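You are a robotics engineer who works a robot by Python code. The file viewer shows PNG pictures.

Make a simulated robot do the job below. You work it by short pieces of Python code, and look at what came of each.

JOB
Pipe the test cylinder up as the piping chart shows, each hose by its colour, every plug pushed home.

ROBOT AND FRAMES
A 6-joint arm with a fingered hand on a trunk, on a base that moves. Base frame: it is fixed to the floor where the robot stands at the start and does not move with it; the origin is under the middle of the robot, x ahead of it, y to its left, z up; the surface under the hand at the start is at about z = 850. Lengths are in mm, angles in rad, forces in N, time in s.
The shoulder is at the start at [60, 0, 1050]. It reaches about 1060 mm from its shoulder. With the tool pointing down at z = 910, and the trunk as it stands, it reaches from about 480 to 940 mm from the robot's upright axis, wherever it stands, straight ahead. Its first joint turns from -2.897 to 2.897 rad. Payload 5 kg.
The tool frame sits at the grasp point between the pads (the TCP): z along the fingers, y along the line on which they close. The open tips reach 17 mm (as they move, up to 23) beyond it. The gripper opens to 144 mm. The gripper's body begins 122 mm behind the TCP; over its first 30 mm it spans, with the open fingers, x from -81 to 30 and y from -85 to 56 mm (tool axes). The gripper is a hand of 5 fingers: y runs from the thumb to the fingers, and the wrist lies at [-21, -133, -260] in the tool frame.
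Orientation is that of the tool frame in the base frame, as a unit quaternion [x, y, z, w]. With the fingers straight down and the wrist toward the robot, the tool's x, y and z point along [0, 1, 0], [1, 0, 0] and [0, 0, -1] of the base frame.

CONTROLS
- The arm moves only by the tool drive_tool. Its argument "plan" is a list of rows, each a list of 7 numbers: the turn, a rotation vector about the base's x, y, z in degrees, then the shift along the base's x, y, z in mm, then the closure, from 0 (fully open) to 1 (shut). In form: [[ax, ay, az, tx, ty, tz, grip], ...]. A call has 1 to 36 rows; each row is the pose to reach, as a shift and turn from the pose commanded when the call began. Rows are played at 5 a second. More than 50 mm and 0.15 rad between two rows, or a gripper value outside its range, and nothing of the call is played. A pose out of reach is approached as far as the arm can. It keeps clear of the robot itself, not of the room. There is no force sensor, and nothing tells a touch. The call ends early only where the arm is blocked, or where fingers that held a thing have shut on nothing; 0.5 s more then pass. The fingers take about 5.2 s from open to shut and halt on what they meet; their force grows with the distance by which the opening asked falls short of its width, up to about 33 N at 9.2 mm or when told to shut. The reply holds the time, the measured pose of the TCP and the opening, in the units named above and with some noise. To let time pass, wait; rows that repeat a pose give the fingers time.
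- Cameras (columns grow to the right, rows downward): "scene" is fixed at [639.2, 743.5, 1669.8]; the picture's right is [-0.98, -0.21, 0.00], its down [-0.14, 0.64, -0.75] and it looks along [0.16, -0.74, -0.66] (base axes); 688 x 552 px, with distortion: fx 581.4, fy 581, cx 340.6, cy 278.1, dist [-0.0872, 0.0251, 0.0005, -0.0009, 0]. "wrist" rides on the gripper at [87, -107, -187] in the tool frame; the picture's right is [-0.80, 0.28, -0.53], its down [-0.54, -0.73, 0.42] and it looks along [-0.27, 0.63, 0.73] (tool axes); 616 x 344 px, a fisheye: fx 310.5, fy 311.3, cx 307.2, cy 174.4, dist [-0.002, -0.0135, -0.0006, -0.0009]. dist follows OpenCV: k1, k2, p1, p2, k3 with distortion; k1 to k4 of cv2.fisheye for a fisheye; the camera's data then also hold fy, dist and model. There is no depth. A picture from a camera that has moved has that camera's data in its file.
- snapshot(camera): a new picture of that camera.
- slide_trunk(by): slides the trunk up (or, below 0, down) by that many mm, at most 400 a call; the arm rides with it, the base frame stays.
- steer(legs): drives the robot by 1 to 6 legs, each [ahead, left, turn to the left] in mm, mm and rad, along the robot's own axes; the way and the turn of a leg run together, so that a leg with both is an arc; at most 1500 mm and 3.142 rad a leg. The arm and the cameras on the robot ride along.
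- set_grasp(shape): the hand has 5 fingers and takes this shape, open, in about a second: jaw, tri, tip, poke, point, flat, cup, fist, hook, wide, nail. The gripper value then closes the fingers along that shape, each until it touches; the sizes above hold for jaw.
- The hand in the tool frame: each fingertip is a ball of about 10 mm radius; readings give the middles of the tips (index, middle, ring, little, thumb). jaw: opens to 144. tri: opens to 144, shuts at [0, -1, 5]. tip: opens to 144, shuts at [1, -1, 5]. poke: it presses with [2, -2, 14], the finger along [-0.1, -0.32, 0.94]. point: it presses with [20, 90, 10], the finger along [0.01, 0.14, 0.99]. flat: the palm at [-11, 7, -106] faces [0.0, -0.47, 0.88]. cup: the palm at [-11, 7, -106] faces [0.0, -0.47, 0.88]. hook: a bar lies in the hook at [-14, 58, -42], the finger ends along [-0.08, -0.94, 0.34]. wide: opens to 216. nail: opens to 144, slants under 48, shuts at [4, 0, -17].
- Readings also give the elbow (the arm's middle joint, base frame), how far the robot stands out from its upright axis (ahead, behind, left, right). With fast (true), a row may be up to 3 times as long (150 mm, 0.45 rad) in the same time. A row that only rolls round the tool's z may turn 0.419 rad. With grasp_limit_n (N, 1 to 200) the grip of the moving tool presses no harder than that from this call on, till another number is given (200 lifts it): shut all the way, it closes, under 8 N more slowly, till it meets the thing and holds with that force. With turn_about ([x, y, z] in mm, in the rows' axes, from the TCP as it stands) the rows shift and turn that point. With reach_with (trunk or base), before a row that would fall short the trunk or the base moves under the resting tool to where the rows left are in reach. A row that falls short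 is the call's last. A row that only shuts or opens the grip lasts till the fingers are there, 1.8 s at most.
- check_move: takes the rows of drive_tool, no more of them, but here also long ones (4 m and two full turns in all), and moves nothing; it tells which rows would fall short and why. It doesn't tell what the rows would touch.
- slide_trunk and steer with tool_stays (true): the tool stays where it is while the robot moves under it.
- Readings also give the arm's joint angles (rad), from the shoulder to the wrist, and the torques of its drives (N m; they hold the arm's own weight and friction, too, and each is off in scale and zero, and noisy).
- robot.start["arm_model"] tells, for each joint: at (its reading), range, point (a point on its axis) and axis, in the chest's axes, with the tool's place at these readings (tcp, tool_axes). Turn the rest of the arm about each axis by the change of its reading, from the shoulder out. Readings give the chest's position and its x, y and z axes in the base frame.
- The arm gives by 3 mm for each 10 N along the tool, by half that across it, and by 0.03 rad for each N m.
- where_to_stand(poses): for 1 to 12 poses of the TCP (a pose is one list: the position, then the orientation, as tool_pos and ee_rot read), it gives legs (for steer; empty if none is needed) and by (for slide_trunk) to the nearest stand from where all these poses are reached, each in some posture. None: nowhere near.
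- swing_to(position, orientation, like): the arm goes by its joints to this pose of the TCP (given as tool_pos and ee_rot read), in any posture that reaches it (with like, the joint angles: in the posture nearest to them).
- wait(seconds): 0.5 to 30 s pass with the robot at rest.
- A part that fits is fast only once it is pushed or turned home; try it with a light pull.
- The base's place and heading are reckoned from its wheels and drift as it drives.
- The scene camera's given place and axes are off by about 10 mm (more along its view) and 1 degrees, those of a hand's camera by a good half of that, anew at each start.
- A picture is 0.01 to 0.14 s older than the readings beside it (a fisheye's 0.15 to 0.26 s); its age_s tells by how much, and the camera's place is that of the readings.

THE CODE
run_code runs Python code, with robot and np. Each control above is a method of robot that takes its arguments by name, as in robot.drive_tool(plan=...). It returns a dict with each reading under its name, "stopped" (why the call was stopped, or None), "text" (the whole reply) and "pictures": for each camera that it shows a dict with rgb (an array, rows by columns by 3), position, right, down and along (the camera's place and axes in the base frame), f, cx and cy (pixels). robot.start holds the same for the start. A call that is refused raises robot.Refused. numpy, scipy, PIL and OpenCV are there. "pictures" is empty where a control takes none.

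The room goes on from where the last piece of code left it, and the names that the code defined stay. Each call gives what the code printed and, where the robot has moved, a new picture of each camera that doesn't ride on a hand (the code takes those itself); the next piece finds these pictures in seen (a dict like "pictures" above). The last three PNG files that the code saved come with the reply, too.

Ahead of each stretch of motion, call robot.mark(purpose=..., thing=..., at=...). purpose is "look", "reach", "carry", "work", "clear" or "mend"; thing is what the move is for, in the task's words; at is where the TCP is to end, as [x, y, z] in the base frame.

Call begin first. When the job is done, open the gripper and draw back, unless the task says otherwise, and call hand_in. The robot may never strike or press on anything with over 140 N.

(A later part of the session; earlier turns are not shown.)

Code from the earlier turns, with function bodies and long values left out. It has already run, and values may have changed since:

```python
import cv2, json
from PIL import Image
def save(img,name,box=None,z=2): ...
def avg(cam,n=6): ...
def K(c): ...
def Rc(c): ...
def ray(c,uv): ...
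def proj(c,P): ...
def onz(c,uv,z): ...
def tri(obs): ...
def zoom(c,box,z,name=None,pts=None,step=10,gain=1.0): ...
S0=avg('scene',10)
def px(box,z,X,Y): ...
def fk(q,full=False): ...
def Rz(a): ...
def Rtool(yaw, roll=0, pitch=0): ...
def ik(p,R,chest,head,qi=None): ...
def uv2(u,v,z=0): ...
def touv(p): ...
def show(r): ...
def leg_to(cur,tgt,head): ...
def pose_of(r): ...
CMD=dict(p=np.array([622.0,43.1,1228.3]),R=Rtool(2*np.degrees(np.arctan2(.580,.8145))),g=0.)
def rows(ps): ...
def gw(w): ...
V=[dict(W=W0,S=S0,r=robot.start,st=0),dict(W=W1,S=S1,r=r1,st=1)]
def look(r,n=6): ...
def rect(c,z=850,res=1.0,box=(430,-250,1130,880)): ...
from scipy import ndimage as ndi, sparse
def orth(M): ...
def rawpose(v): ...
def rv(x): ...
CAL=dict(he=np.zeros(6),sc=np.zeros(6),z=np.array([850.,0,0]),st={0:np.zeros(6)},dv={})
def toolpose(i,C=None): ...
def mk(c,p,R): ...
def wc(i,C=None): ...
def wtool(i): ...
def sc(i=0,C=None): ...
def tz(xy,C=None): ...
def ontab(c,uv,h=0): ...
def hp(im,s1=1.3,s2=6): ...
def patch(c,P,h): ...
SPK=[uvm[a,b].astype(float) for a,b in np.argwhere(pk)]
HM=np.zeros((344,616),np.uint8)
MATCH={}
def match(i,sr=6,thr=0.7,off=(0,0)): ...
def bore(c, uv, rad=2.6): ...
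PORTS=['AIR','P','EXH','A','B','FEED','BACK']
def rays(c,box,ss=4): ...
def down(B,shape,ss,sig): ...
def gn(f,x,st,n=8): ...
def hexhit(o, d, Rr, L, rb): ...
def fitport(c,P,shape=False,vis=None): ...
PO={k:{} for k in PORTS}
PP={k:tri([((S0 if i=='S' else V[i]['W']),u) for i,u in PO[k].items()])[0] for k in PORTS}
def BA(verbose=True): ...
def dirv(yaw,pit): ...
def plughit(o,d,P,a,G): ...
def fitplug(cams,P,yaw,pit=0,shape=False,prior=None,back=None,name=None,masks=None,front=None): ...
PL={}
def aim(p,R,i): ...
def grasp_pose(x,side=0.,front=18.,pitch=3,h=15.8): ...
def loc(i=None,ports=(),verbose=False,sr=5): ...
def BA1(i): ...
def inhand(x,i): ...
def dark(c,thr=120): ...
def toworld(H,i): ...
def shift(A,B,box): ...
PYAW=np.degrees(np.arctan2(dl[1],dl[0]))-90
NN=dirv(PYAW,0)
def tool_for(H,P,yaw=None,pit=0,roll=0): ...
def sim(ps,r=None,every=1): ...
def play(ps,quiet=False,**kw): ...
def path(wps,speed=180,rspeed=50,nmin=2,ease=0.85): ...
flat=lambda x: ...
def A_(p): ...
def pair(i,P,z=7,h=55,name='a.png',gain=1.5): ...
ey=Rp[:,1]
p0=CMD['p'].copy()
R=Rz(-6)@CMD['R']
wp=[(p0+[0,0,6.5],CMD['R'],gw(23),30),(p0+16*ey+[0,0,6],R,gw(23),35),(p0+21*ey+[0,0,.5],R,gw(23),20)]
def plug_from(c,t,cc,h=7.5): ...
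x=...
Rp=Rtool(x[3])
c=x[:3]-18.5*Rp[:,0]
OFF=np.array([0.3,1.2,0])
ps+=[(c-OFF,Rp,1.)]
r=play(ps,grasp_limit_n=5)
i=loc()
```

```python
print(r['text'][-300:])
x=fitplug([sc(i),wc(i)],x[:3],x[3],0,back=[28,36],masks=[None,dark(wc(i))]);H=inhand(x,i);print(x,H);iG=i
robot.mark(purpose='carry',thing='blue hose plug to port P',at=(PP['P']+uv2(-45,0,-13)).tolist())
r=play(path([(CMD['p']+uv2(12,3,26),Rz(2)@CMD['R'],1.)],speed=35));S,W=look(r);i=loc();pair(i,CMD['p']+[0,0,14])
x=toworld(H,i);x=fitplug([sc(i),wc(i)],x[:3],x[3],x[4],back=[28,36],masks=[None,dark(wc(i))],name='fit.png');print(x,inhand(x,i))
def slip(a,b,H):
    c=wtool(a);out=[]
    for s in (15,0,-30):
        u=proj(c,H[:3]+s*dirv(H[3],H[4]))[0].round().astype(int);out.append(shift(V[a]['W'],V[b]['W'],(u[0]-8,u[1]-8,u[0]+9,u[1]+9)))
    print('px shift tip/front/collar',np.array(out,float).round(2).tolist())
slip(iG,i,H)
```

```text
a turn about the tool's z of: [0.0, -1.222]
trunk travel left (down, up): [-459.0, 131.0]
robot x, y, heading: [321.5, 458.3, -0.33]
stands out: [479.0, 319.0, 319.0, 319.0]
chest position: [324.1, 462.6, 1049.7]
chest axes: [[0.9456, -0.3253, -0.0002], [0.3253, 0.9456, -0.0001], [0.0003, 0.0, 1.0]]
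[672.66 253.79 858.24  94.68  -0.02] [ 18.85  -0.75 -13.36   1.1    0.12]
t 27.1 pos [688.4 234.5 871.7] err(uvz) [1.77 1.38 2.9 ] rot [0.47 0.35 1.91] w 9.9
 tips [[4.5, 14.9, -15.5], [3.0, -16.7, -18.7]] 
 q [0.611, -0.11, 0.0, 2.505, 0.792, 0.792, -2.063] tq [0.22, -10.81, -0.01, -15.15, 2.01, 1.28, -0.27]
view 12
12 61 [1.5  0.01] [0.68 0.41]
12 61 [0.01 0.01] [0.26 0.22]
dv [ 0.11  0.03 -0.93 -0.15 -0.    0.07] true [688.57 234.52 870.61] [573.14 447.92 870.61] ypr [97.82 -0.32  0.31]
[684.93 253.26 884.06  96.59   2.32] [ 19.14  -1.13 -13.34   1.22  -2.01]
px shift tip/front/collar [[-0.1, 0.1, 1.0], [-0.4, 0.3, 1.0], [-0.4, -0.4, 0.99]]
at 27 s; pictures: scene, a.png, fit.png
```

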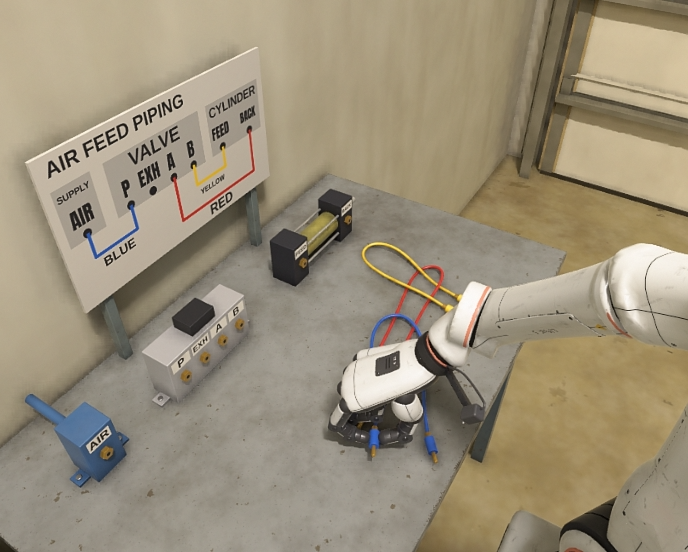

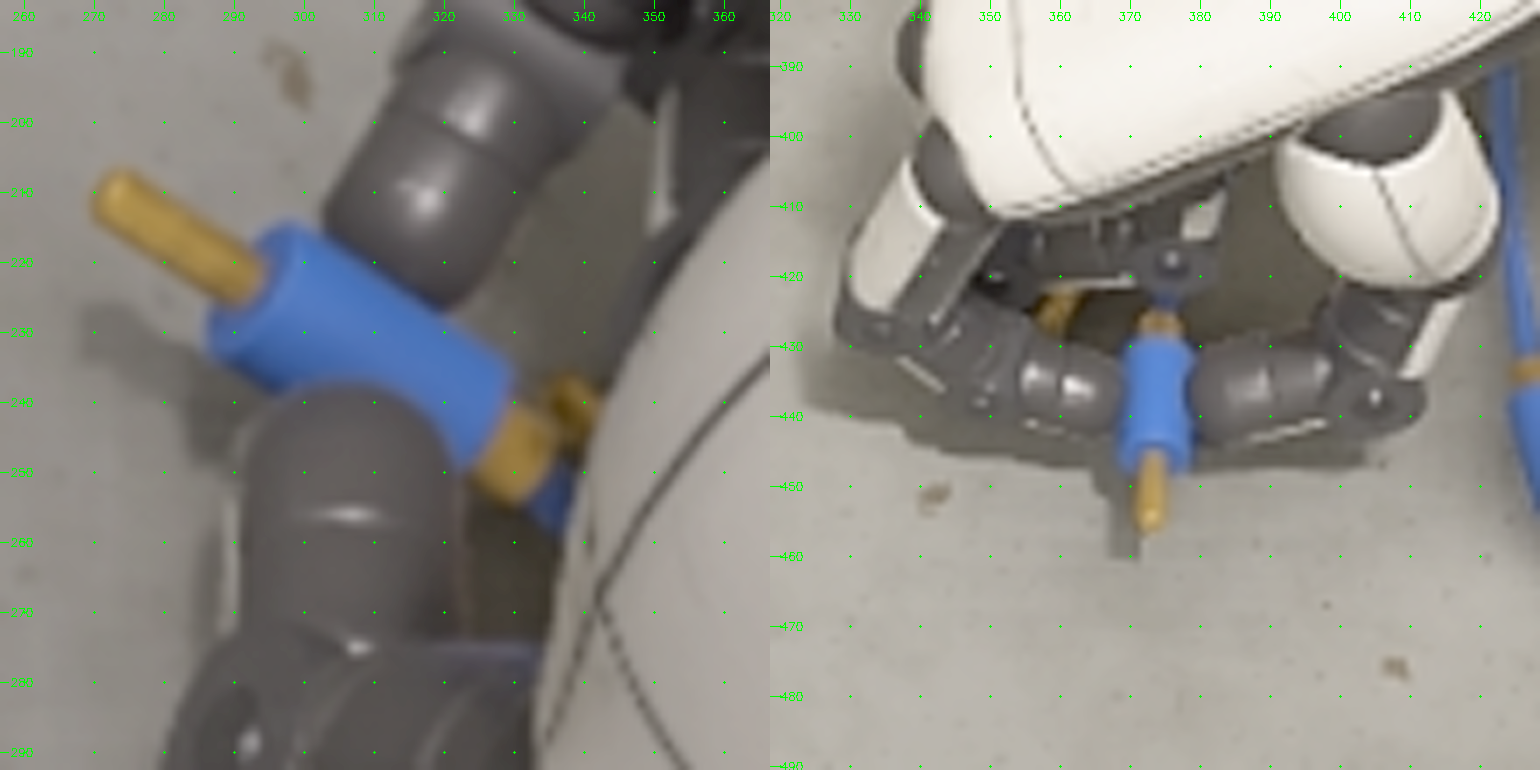

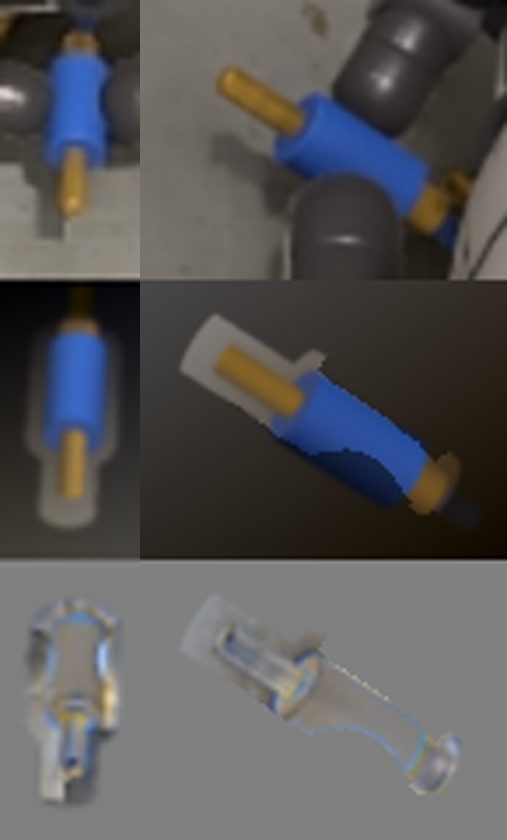

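```python
H=inhand(x,i);p,R=pose_of(r);CMD.update(p=p-OFF-[0,0,.5],R=R)
p,R=tool_for(H,PP['P']-NN*62)
ps=path([(uv2(660,478,915),Rtool(84),1.),(uv2(750,510,915),Rtool(40),1.),(p,R,1.)],speed=120,rspeed=36)
sim(ps,every=3)
r=play(ps);S,W=look(r);i=loc(ports=['P','EXH','A'] if not r['stopped'] else []);save(W['rgb'],'w.png')
slip(iG,i,H);pair(i,toworld(H,i)[:3])
```

```text
0 [578. 448. 874.] [ 0.6  -0.11  0.    2.49  0.79  0.79 -2.03] 0.0 0.03
3 [614. 462. 898.] [ 0.49 -0.13  0.    2.44  0.77  0.69 -1.77] 0.0 0.11
6 [667. 480. 915.] [ 0.33 -0.1   0.    2.37  0.68  0.48 -1.29] 0.0 0.2
9 [722. 500. 915.] [ 0.09 -0.02  0.    2.27 -0.46  0.31  0.42] 0.0 0.7
12 [762. 514. 914.] [-0.09  0.14  0.    2.09 -1.03  0.7   1.25] 0.0 0.15
15 [790. 519. 905.] [-0.16  0.33  0.    1.85 -1.09  1.09  1.46] 0.0 0.12
18 [806. 518. 894.] [-0.18  0.49  0.    1.65 -1.1   1.37  1.55] 0.0 0.08
21 [810. 516. 888.] [-0.17  0.56  0.    1.55 -1.1   1.5   1.58] 0.0 0.02
t 33.1 pos [936.2 221.2 886.6] err(uvz) [ 0.94  0.68 -1.51] rot [-0.22  0.24  0.08] w 9.9
 tips [[4.5, 14.9, -15.5], [3.0, -16.7, -18.7]] 
 q [-0.178, 0.562, 0.0, 1.555, -1.105, 1.503, 1.578] tq [0.22, -24.0, -0.22, -15.97, -2.29, -0.05, -0.24]
view 13
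few matches
few matches
port P [217.08 165.62] [-3.08 -1.8 ] 5.5
port EXH [248.18 120.02] [-2.87 -2.07] 4.2
port A [277.42  90.23] [ 2.4  -2.05] 4.3
dv None true [936.26 221.33 886.76] [811.39 516.92 886.76] ypr [-18.56   2.24  -0.15]
px shift tip/front/collar [[-0.1, 2.0, 0.98], [-1.0, 1.6, 0.98], [-0.2, -1.2, 0.97]]
at 33 s; pictures: scene, ports.png, w.png, a.png
```

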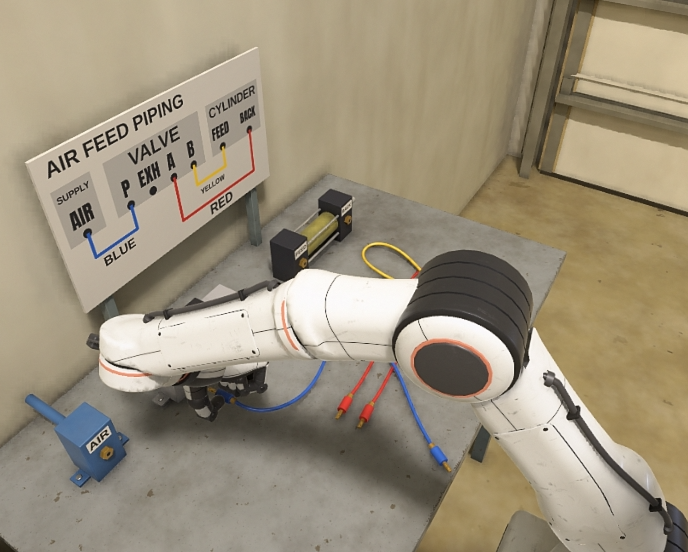

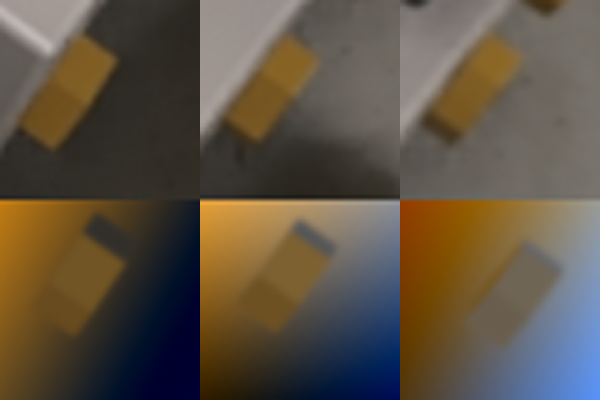

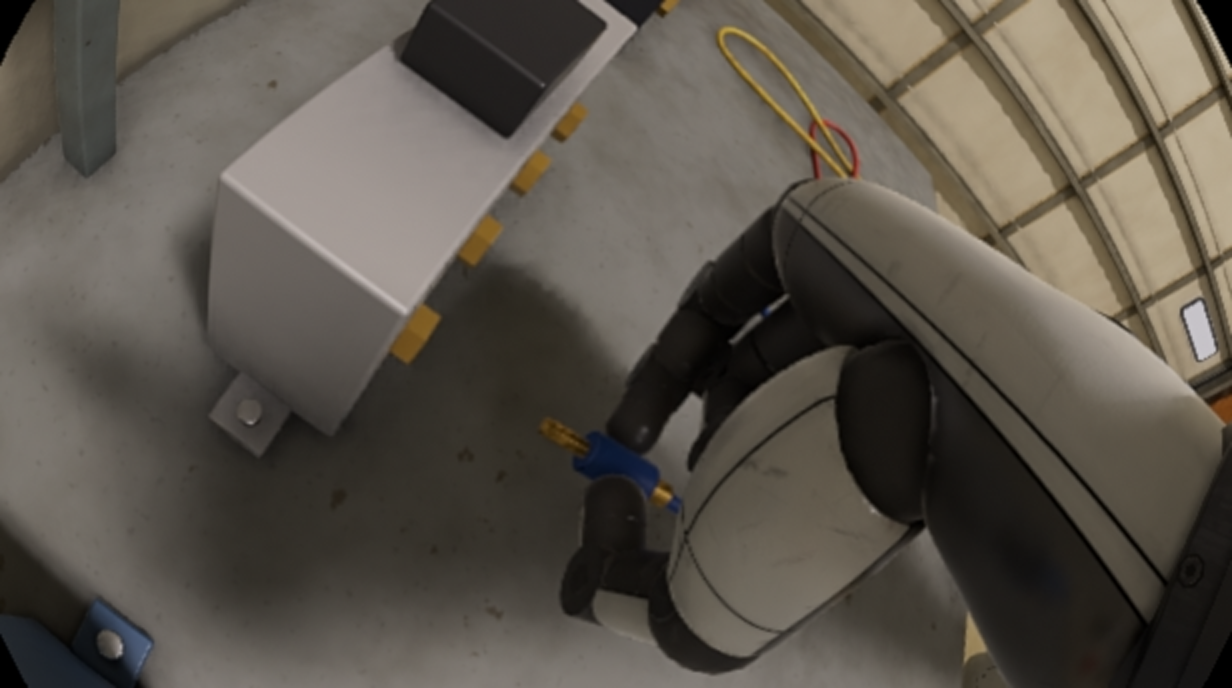

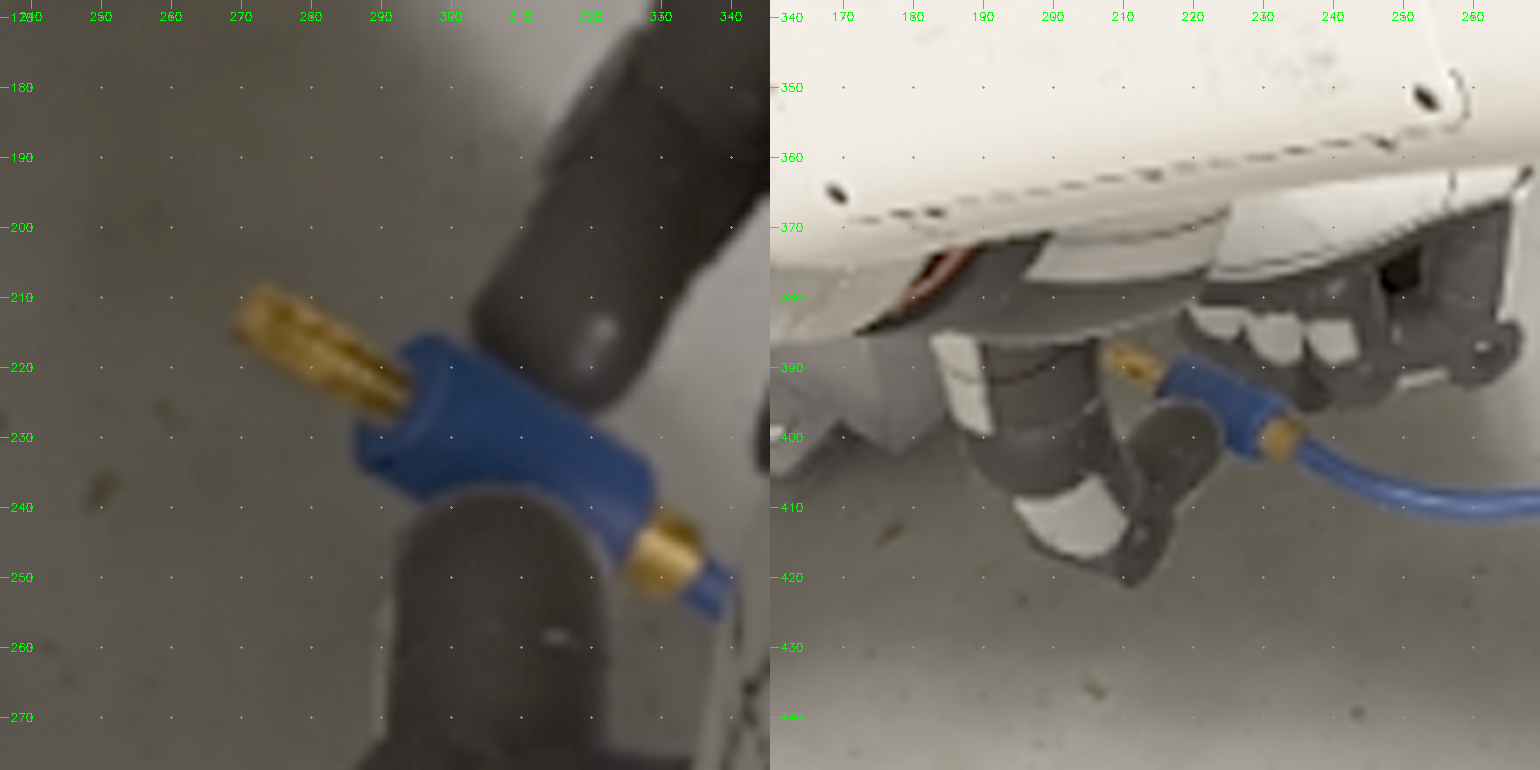

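```python
for k in PO: PO[k].pop(13,None)
def match(i,sr=6,thr=0.7,off=(0,0),quiet=False):
    cS=sc(0);c=wc(i);out=[]
    for j,uv in enumerate(SPK):
        P=ontab(cS,uv);Q=P+np.r_[off,0];u=proj(c,Q)[0]
        if not(0<u[0]<615 and 0<u[1]<343) or HM[int(u[1]),int(u[0])]: continue
        a=patch(cS,P,13);b=patch(c,Q,13+sr)
        if a is None or b is None: continue
        dd=Q-c['position'];res=np.linalg.norm(dd)**2/abs(dd[2])/310
        if res>3.6: continue
        M=cv2.matchTemplate(hp(b,1.3,4.5),hp(a,1.2,4.5)[3:-3,3:-3],cv2.TM_CCOEFF_NORMED)[3:-3,3:-3];y,x=np.unravel_index(M.argmax(),M.shape)
        if M.max()<thr or min(x,y)==0 or max(x,y)==2*sr: continue
        f=lambda l,m,r:0.5*(l-r)/(l-2*m+r)
        d=np.array([x-sr+f(*M[y,x-1:x+2]),y-sr+f(*M[y-1:y+2,x]),0])
        out.append((j,proj(c,Q+d)[0],d[:2],M.max()))
    if len(out)>3:
        D=np.array([o[2] for o in out]);md=np.median(D,0);out=[o for o in out if np.linalg.norm(o[2]-md)<max(1.5,sr/3)]
        D=np.array([o[2] for o in out])
        if not quiet: print(i,len(out),md,D.std(0))
    MATCH[i]=out
im,uvm=rect(S0);h=hp(im)
sat=im.max(-1).astype(int)-im.min(-1);bad=(sat>45)|(cv2.blur(im.max(-1),(11,11))<95)
bad=ndi.binary_dilation(ndi.binary_opening(bad,iterations=1),iterations=14);bad[:45]=1;bad[650:]=1;bad[:,:40]=1;bad[478:,:850]=1;bad[478:,860:1020]=1
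pk=(h==ndi.minimum_filter(h,15))&(h<-0.02)&~bad
old=np.array(SPK);SPK+=[uvm[a,b].astype(float) for a,b in np.argwhere(pk) if np.linalg.norm(old-uvm[a,b],axis=1).min()>3];print(len(SPK))
match(13,12,.65);BA1(13);print(CAL['dv'].get(13));match(13,3,.65);BA1(13);print(CAL['dv'].get(13))
zoom(V[13]['W'],(100,30,400,340),3,'a.png',pts=np.r_[proj(wc(13),[PP[k] for k in PORTS]),[o[1] for o in MATCH[13]]],gain=1.6,step=50);
```

```text
499
13 47 [5.04 2.28] [0.46 0.76]
[-4.39 -1.24  0.58 -0.05  0.13  0.  ]
13 50 [0.06 0.01] [0.28 0.36]
[-4.53 -1.3   0.26 -0.11  0.13  0.01]
at 33 s; pictures: a.png
```

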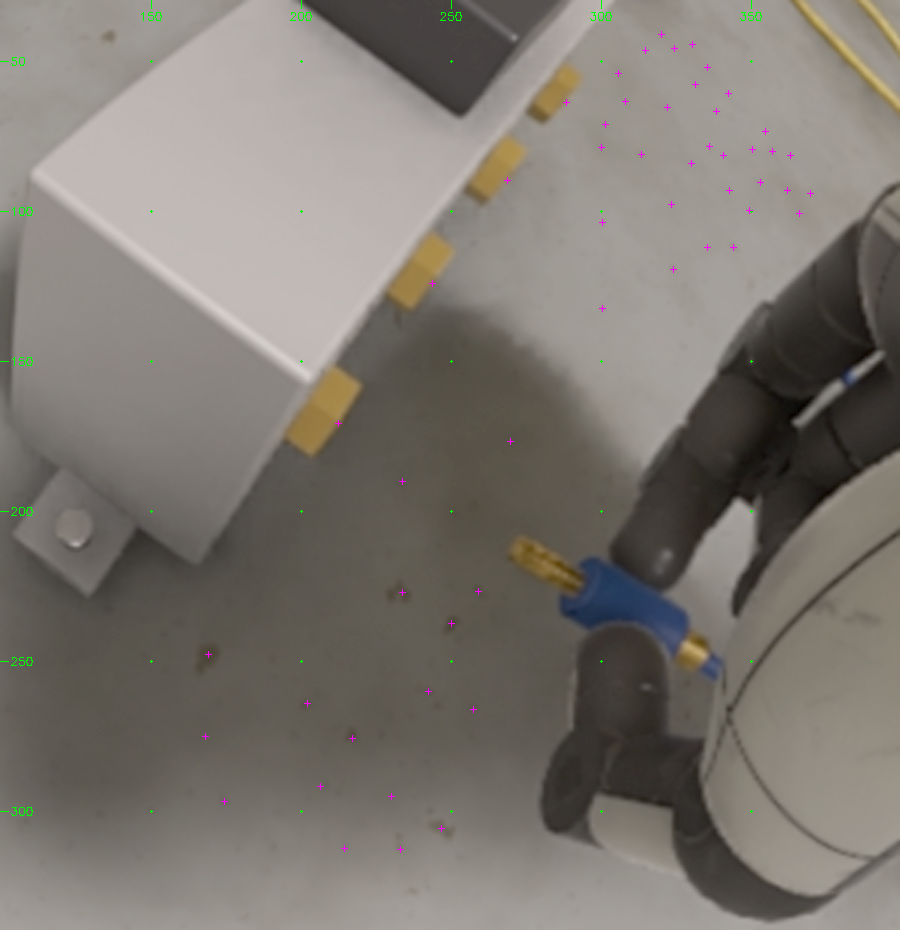

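```python
def fitside(c,P,vis=None,Lw=4.5):
    P=np.array(P,float);u=proj(c,P)[0];dist=np.linalg.norm(P-c['position']);s=dist/c['f'];h=int(13/s+3);ss=4
    box=(max(int(u[0])-h,0),max(int(u[1])-h,0),min(int(u[0])+h+2,616),min(int(u[1])+h+2,c['rgb'].shape[0]));d,shp=rays(c,box,ss);Q=Rz(PYAW);d=d@Q
    I=c['rgb'][box[1]:box[3],box[0]:box[2]].astype(float);Y=I.reshape(-1,3);a=(P-c['position'])/dist;e1=np.cross(a,[0,0,1]);e1/=np.linalg.norm(e1);e2=np.cross(a,e1);x=np.zeros(2)
    for it in range(2):
        lab,_=hexhit(Q.T@(c['position']-P-e1*x[0]-e2*x[1])+[2.5,0,0],d,12,Lw+2.5,0);w=down([lab>=0],shp,ss,.5)[:,0]
        def f(x,img=False):
            lab,_=hexhit(Q.T@(c['position']-P-e1*x[0]-e2*x[1]),d,9.8,12,0);B=down([lab==-1,lab>=0,lab==3,lab==4],shp,ss,.9);Rg=np.array([[0,0,.5,0],[0,0,0,.5]])
            co=np.linalg.lstsq(np.r_[B*w[:,None],Rg],np.r_[Y*w[:,None],np.zeros((2,3))],rcond=None)[0]
            if img: return np.clip(B@co*(.5+.5*w[:,None]),0,255).reshape(I.shape)
            return (((B@co-Y)@(np.eye(3)-.25))*w[:,None]).ravel()
        x,r=gn(f,x,[.3*s]*2)
    if vis is not None: vis.append(cv2.resize(np.vstack([I,f(x,True)]).astype(np.uint8),(200,400),interpolation=cv2.INTER_CUBIC))
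    return proj(c,P+e1*x[0]+e2*x[1])[0],x,r.std()
vis=[]
for k in ['P','EXH','A','B']:
    u,x_,e=fitside(wc(13),PP[k],vis);print(k,u,x_,e);PO[k][13]=u
Image.fromarray(np.hstack(vis)).save('ports.png')
for j in [0,1,2,3,4,5,6,8,9,11,12]: match(j,3,.72,quiet=True)
MATCH.pop(10,None)
BA()
```

```text
P [211.97 170.01] [-0.32 -0.17] 1.1426097514663847
EXH [243.89 122.72] [-0.44 -0.89] 1.615890740080231
A [268.93  87.94] [-0.75 -1.16] 1.1256273992821417
B [287.89  62.43] [-1.01 -0.78] 1.384697057581643
he [-2.31  1.36 -0.9  -0.14  0.02  0.37] [0.5  0.52 0.56 0.1  0.08 0.1 ]
z [849.86   1.22  -0.13] [0.51 0.81 0.71] st {0: array([ 1.01, -7.28, -0.11,  0.01,  0.  ,  0.65])}
rms px [0.1  0.1  0.1  0.09 0.09 0.09 0.09 0.09 0.08 0.09 0.09 0.11] bore 0.17 0.87
sc [-5.71  9.81  0.41 -0.2   0.42  0.34]
ft [[0.3, 0.1], [1.1, -0.7], [0.4, -0.2], [1.4, -0.8], [1.5, 0.4], [1.2, 0.2], [0.3, -0.5], [-0.9, 2.2], [-0.2, 1.4], [-1.1, -1.4], [1.1, 0.0]]
dv [[ 0.   -0.03 -0.11  0.11 -0.1   0.09]
 [ 0.35 -0.12  0.4   0.14  0.14  0.11]
 [ 0.92 -0.1   0.27  0.23  0.18 -0.2 ]
 [-0.24  0.47  0.14  0.05 -0.27 -0.22]
 [ 0.65  0.14 -0.19  0.06  0.08  0.04]
 [-0.25  0.02  1.22 -0.05  0.04 -0.04]
 [ 0.44  0.31  0.23 -0.14 -0.13 -0.03]
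 [-0.76 -0.46 -0.78 -0.12 -0.01 -0.08]
 [-0.   -0.29  0.25  0.03 -0.06  0.07]
 [-1.22 -0.04 -0.34 -0.03 -0.04  0.04]
 [ 0.61  0.49 -0.88 -0.04  0.01  0.06]
 [-1.29 -0.38 -0.09 -0.1   0.03  0.02]]
AIR [1075.09  361.94  900.35] [896.27 695.37 900.35] [0.69 0.76 0.63]
P [1014.85  194.84  899.89] [894.33 517.75 899.89] [0.48 0.63 0.58]
EXH [998.58 149.41 900.44] [893.9  469.5  900.44] [0.47 0.61 0.59]
A [982.16 104.65 900.6 ] [893.12 421.83 900.6 ] [0.48 0.59 0.59]
B [966.24  59.45 900.49] [892.95 373.91 900.49] [0.51 0.59 0.6 ]
FEED [ 896.19 -136.03  899.36] [891.08 166.26 899.36] [0.77 0.61 0.71]
BACK [ 834.59 -304.67  900.17] [888.37 -13.26 900.17] [1.04 0.73 0.78]
at 33 s; pictures: ports.png
```

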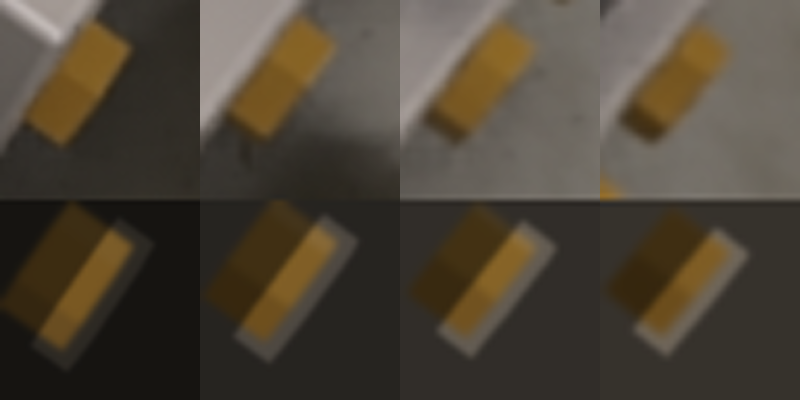

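```python
Pm=np.array([PP[k] for k in PORTS]);dl=np.linalg.svd(Pm-Pm.mean(0))[2][0];dl*=np.sign(dl[1]);PYAW=np.degrees(np.arctan2(dl[1],dl[0]))-90;print(PYAW);NN=dirv(PYAW,0)
DVS=np.array([.7,.7,.7,.15,.15,.15])
def fmask(i,c,th=(3,-17,-18),ix=(4,15.5,-16)):
    # mask of the thumb and index end joints
    p,R=toolpose(i);m=np.zeros(c['rgb'].shape[:2],np.uint8)
    for a,b,rr in [(th,(1,-50,-30),11.3)]:
        for s in np.linspace(0,1,12):
            P=p+R@(np.array(a)*(1-s)+np.array(b)*s);u=proj(c,P)[0];cv2.circle(m,tuple(int(round(t*16)) for t in u),int(16*(rr*c['f']/np.linalg.norm(P-c['position'])+1.2)),1,-1,shift=4)
    return m
def rel(x,k):
    a=dirv(x[3],x[4]);Q=Rz(PYAW).T;print(k,'tip',Q@(x[:3]+17*a-PP[k]),'front',Q@(x[:3]-PP[k]),'yaw',round(x[3]-PYAW,1),'pitch',round(x[4],1))
for j in (11,12,13):
    x=toworld(H,j);cams=[sc(j),wc(j)];ms=[fmask(j,c) for c in cams]
    if j==13: ms[0][:386]=1
    for it in range(2): x=fitplug(cams,x[:3],x[3],x[4],back=[36,36],masks=ms,name='fit.png')
    print(x,inhand(x,j))
rel(x,'P')
```

```text
-19.81512978620904
[674.34 253.4  856.73  94.76  -0.97] [ 17.87   0.38 -11.69   1.01   1.2 ]
[686.28 253.29 883.5   96.9    2.19] [ 18.62  -0.35 -12.69   0.89  -1.77]
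[953.36 215.94 898.74 -17.18   0.96] [ 18.54  -1.04 -12.81  -1.35  -3.21]
P tip [-48.03  -0.21  -0.87] front [-65.01  -0.99  -1.15] yaw 2.6 pitch 1.0
at 33 s; pictures: fit.png
```

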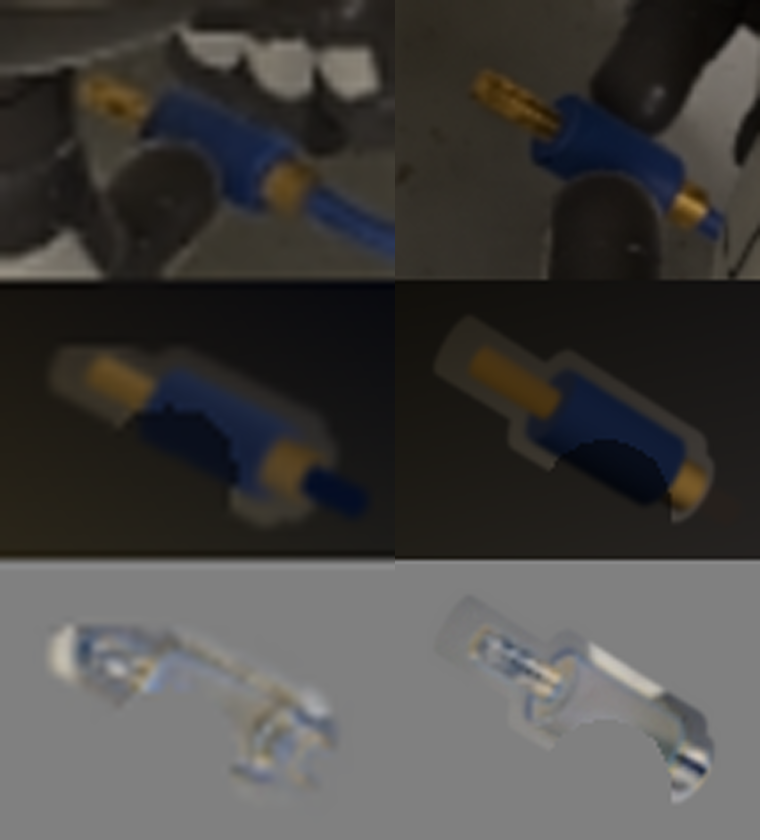

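```python
H=inhand(x,13)
def goplug(k,gap,i,H,lat=(0,0),roll=0,yaw=0,pit=0):
    # gap: distance of the body's front from the hex face
    return aim(*tool_for(H,PP[k]-NN*gap+Rz(PYAW)@np.r_[0,lat],PYAW+yaw,pit,roll),i)
robot.mark(purpose='carry',thing='blue hose plug to port P',at=goplug('P',20,13,H)[0].tolist())
r=play(path([goplug('P',20,13,H)+(1.,)],speed=40,ease=1));S,W=look(r);i=loc();slip(13,i,H);pair(i,toworld(H,i)[:3])
def fith(i,H,k=None,scene=False,sy=.4,sz=.4,sp=1.5,front=23,ymask=None):
    c=wtool(i);m=fmask(i,wc(i))
    pr=lambda x:[((x[:3]-15*dirv(x[3],x[4]))[2]-(H[:3]-15*dirv(H[3],H[4]))[2])/sz*4,(x[4]-H[4])/sp*4]
    h=H.copy()
    for it in range(2): h=fitplug([c],h[:3],h[3],h[4],back=[36],front=[front],masks=[m],prior=pr,name='fit.png')
    print('in hand',h)
    if k: rel(toworld(h,i),k)
    return h
h13=fith(13,H,'P');h=fith(i,H,'P',front=10)
```

```text
t 35.2 pos [980.  207.6 890.6] err(uvz) [2.   0.81 1.01] rot [-0.28  0.15  0.16] w 9.9
 tips [[4.5, 14.9, -15.5], [3.0, -16.7, -18.7]] 
 q [-0.166, 0.707, 0.0, 1.309, -1.127, 1.642, 1.475] tq [-0.62, -26.06, -0.31, -16.09, -2.49, -0.01, -0.25]
view 14
14 11 [ 0.77 -1.89] [0.47 0.6 ]
14 12 [-0.01  0.07] [0.24 0.26]
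dv [-1.38  0.61 -0.83  0.02  0.01 -0.05] true [978.45 208.22 889.69] [855.55 518.42 889.69] ypr [-21.28   3.03  -0.08]
px shift tip/front/collar [[5.0, 4.4, 0.91], [0.2, 0.4, 0.98], [-0.1, -0.2, 1.0]]
in hand [ 18.53  -1.06 -12.76  -1.09  -3.08]
P tip [-48.03  -0.27  -0.95] front [-65.02  -0.98  -1.2 ] yaw 2.4 pitch 0.8
in hand [ 18.71  -1.02 -12.85  -0.42  -3.22]
P tip [-2.4   0.49  1.7 ] front [-19.39   0.8    1.65] yaw -1.0 pitch 0.2
at 38 s; pictures: scene, a.png, fit.png
```

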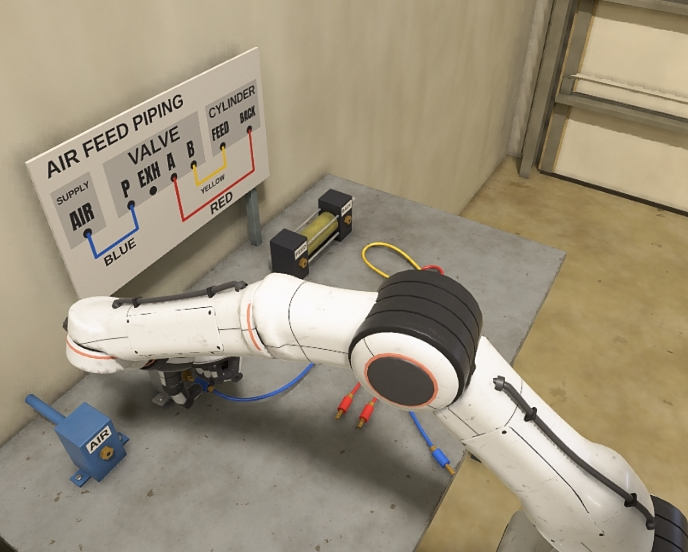

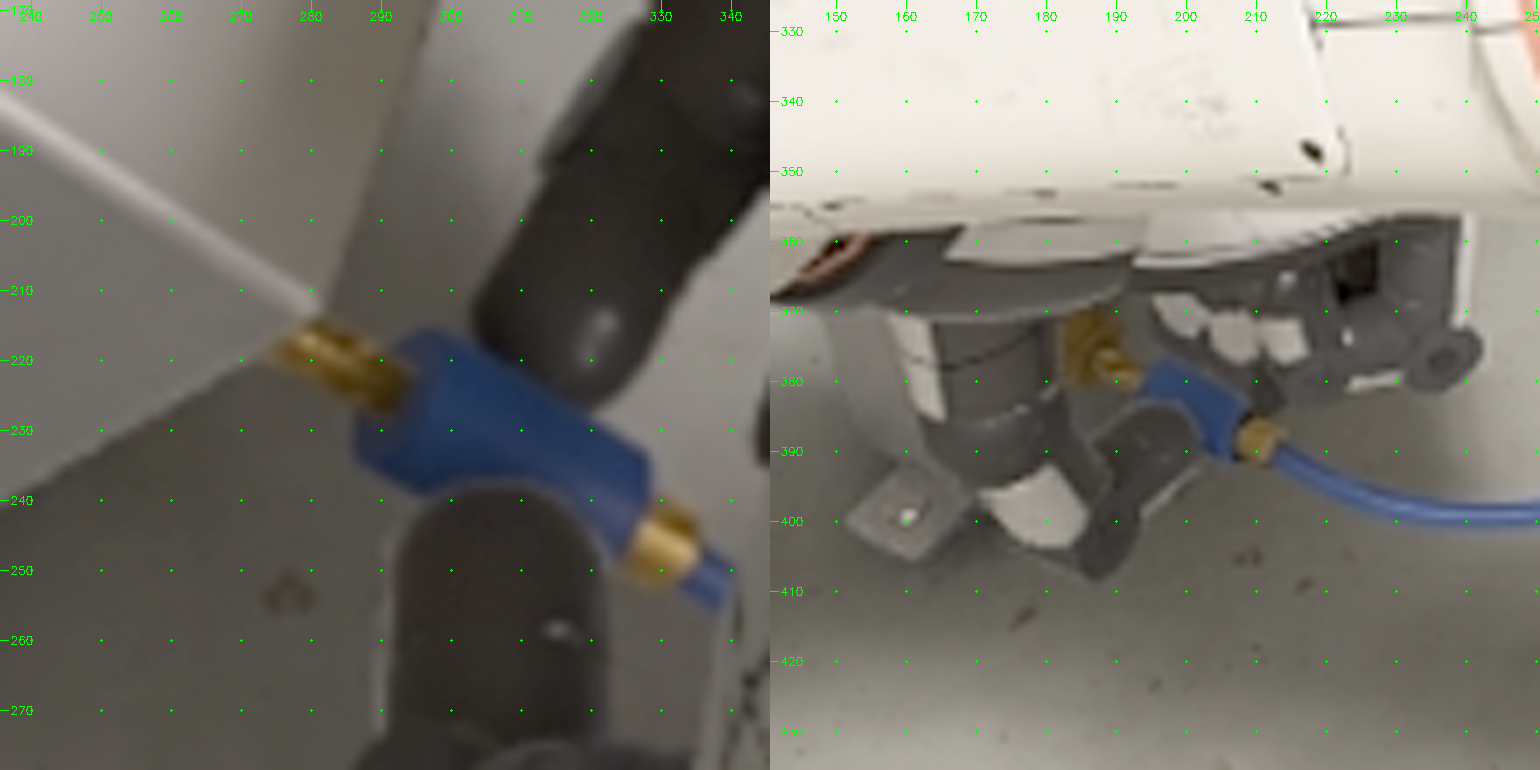

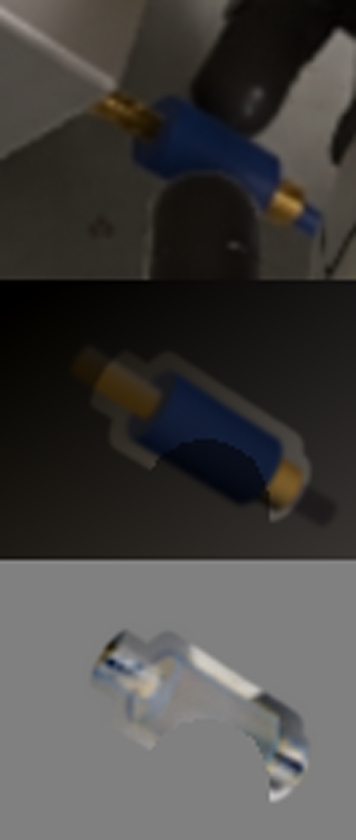

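```python
S,W=look(r);i=loc();slip(14,i,H);print(W['position'],V[14]['W']['position'])
h=fith(i,H,'P',front=10)
def fit2(j,H,k,front=10,smask=None):
    x=toworld(H,j);cams=[sc(j),wc(j)];ms=[fmask(j,c) for c in cams]
    for it in range(2): x=fitplug(cams,x[:3],x[3],x[4],back=[36,36],front=[front,front],masks=ms,name='fit.png')
    print('2-view in hand',inhand(x,j));rel(x,k);return x
x=fit2(i,h,'P')
zoom(W,(0,0,616,344),2,'w.png',pts=[o[1] for o in MATCH[i]],gain=1.6,step=100);
```

```text
view 15
15 10 [ 0.8  -1.78] [0.43 0.62]
15 11 [0.05 0.03] [0.26 0.29]
dv [-1.34  0.63 -0.74  0.02  0.01 -0.06] true [978.49 208.24 889.79] [855.58 518.45 889.79] ypr [-21.28   3.03  -0.07]
px shift tip/front/collar [[-0.2, 0.1, 1.0], [-0.2, 0.3, 1.0], [-0.2, 0.0, 1.0]]
[1108.1  272.7 1072.5] [1108.1  272.7 1072.5]
in hand [ 18.87  -1.03 -12.84  -0.11  -3.36]
P tip [-2.21  0.43  1.82] front [-19.2    0.83   1.72] yaw -1.4 pitch 0.3
2-view in hand [ 18.4   -0.69 -12.1   -0.96  -3.88]
P tip [-2.72  0.35  1.26] front [-19.72   0.5    1.01] yaw -0.5 pitch 0.9
at 43 s; pictures: fit.png, w.png
```

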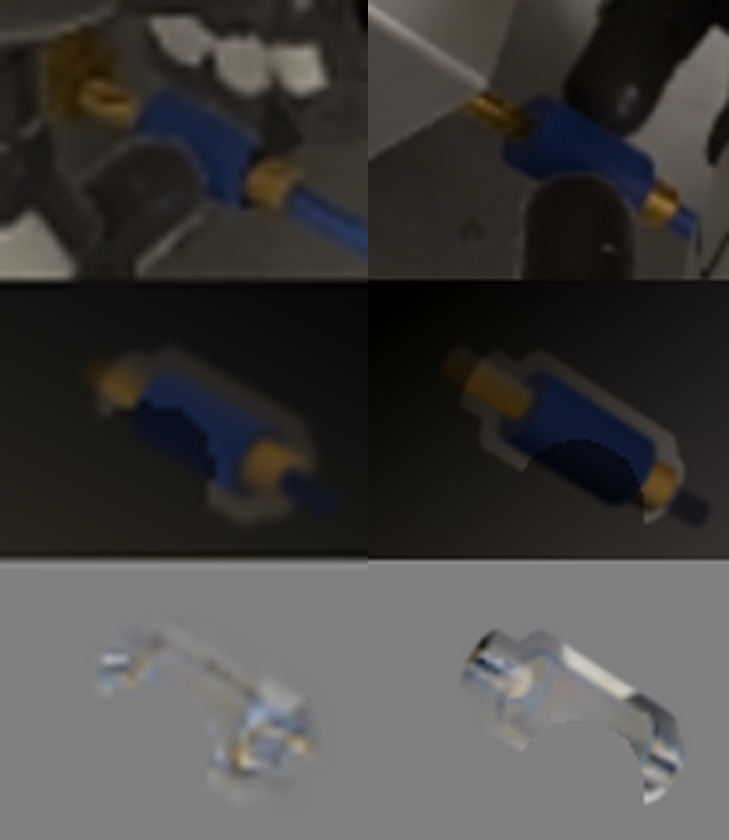

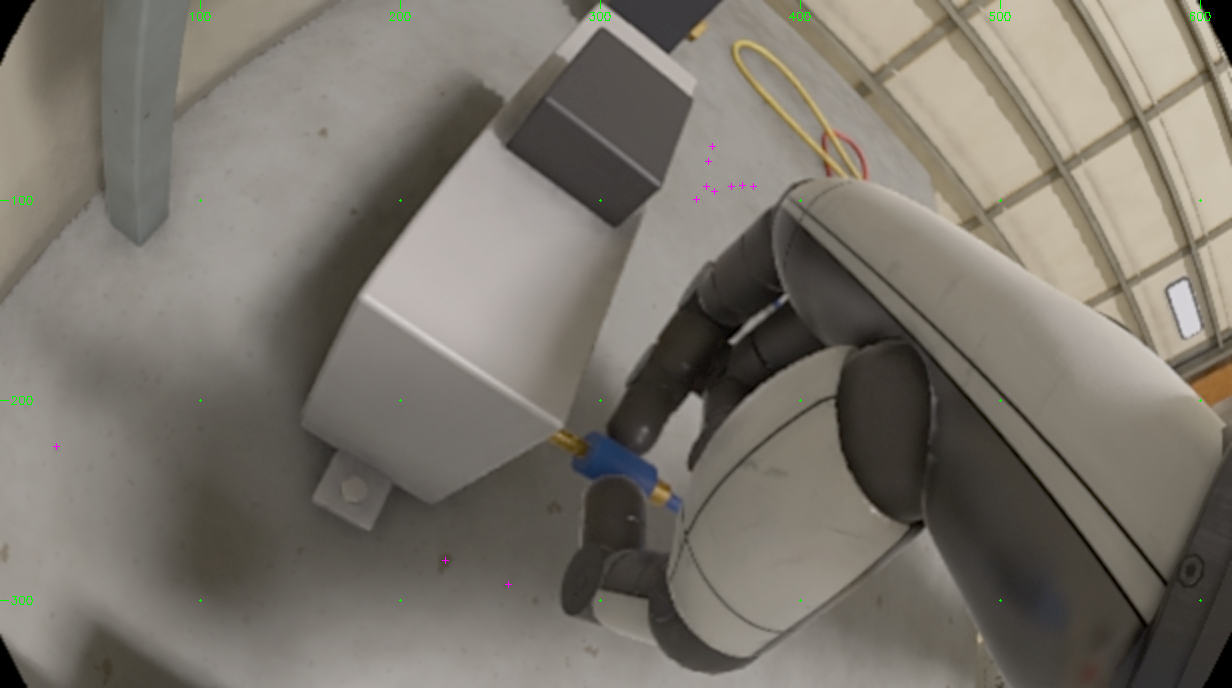

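```python
H=(h+inhand(x,i))/2;iR=i
def pv(a,b=0,c=0): return Rz(PYAW)@np.array([a,b,c],float)
p0=CMD['p'].copy();R=CMD['R']
robot.mark(purpose='work',thing='blue hose plug into port P',at=(p0+pv(20,-.4,-1.3)).tolist())
r=play([(p0+pv(s,-.4,-1.3),R,1.) for s in (0.7,2.2,4,6,8,9.3,9.6)]);S,W=look(r,4);i=loc();slip(iR,i,H);pair(i,toworld(H,i)[:3],z=10,h=38);rel(toworld(H,i),'P')
```

```text
t 44.6 pos [986.4 204.8 886.4] err(uvz) [-0.63  0.78 -1.89] rot [-0.39  0.17  0.16] w 8.4
 tips [[3.5, 14.0, -15.1], [2.5, -16.9, -16.4]] 
 q [-0.162, 0.735, 0.0, 1.269, -1.131, 1.653, 1.461] tq [0.02, -27.89, -0.18, -17.9, -2.73, -1.0, -0.07]
view 16
16 7 [1.17 0.79] [0.57 0.34]
16 6 [-0.1  0. ] [0.35 0.22]
dv [-0.49 -0.13  0.87  0.03 -0.04 -0.01] true [986.   204.66 887.37] [863.84 517.54 887.37] ypr [-21.24   2.99  -0.07]
px shift tip/front/collar [[-4.3, 5.0, 0.09], [3.2, 4.9, 0.91], [-0.1, 3.6, 0.84]]
P tip [ 5.8  -0.41 -0.85] front [-11.2   -0.14  -1.04] yaw -0.9 pitch 0.6
at 45 s; pictures: scene, a.png
```

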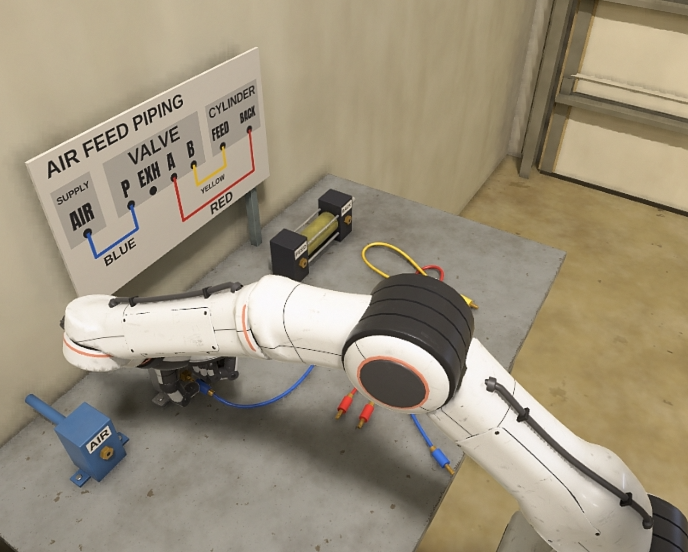

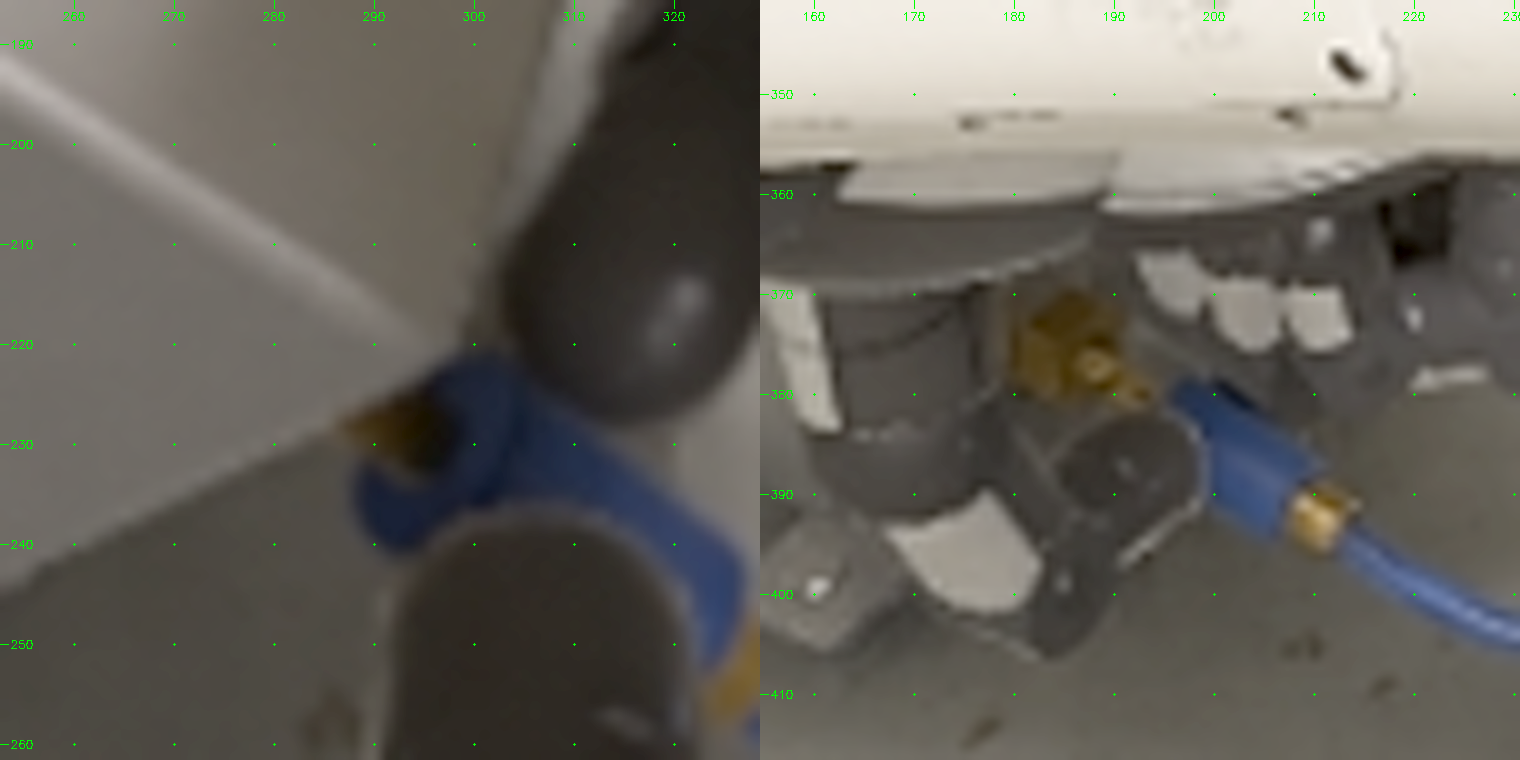

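```python
S,W=look(r,6);i=loc()
for j in (16,i):
    x=fit2(j,np.array([13,-1,-8,0,-18.]),'P',front=4)
pair(i,toworld(H,i)[:3],z=8,h=48,gain=1.8)
cS=sc(i);pts=proj(cS,[PP['P'],x[:3]+17*dirv(x[3],x[4])])
Image.fromarray(np.hstack([zoom(V[j]['S'],(176,364,206,392),16,gain=g,pts=pts[:1]) for j,g in ((0,1),(15,1.8),(i,1.8))])).save('b.png')
```

```text
view 17
17 7 [1.29 0.84] [0.51 0.4 ]
17 7 [-0.03 -0.07] [0.28 0.18]
dv [-0.64 -0.23  1.01  0.07 -0.05  0.02] true [985.85 204.57 887.51] [863.74 517.4  887.51] ypr [-21.22   3.    -0.03]
2-view in hand [ 12.57  -0.83  -8.45  -2.17 -16.74]
P tip [-0.96  0.19 -0.7 ] front [-17.47  -0.02  -4.74] yaw 0.7 pitch 13.7
2-view in hand [ 12.53  -1.07  -9.06  -2.47 -17.86]
P tip [-1.14  0.37  0.37] front [-17.57   0.07  -3.99] yaw 1.0 pitch 14.9
at 45 s; pictures: fit.png, a.png, b.png
```

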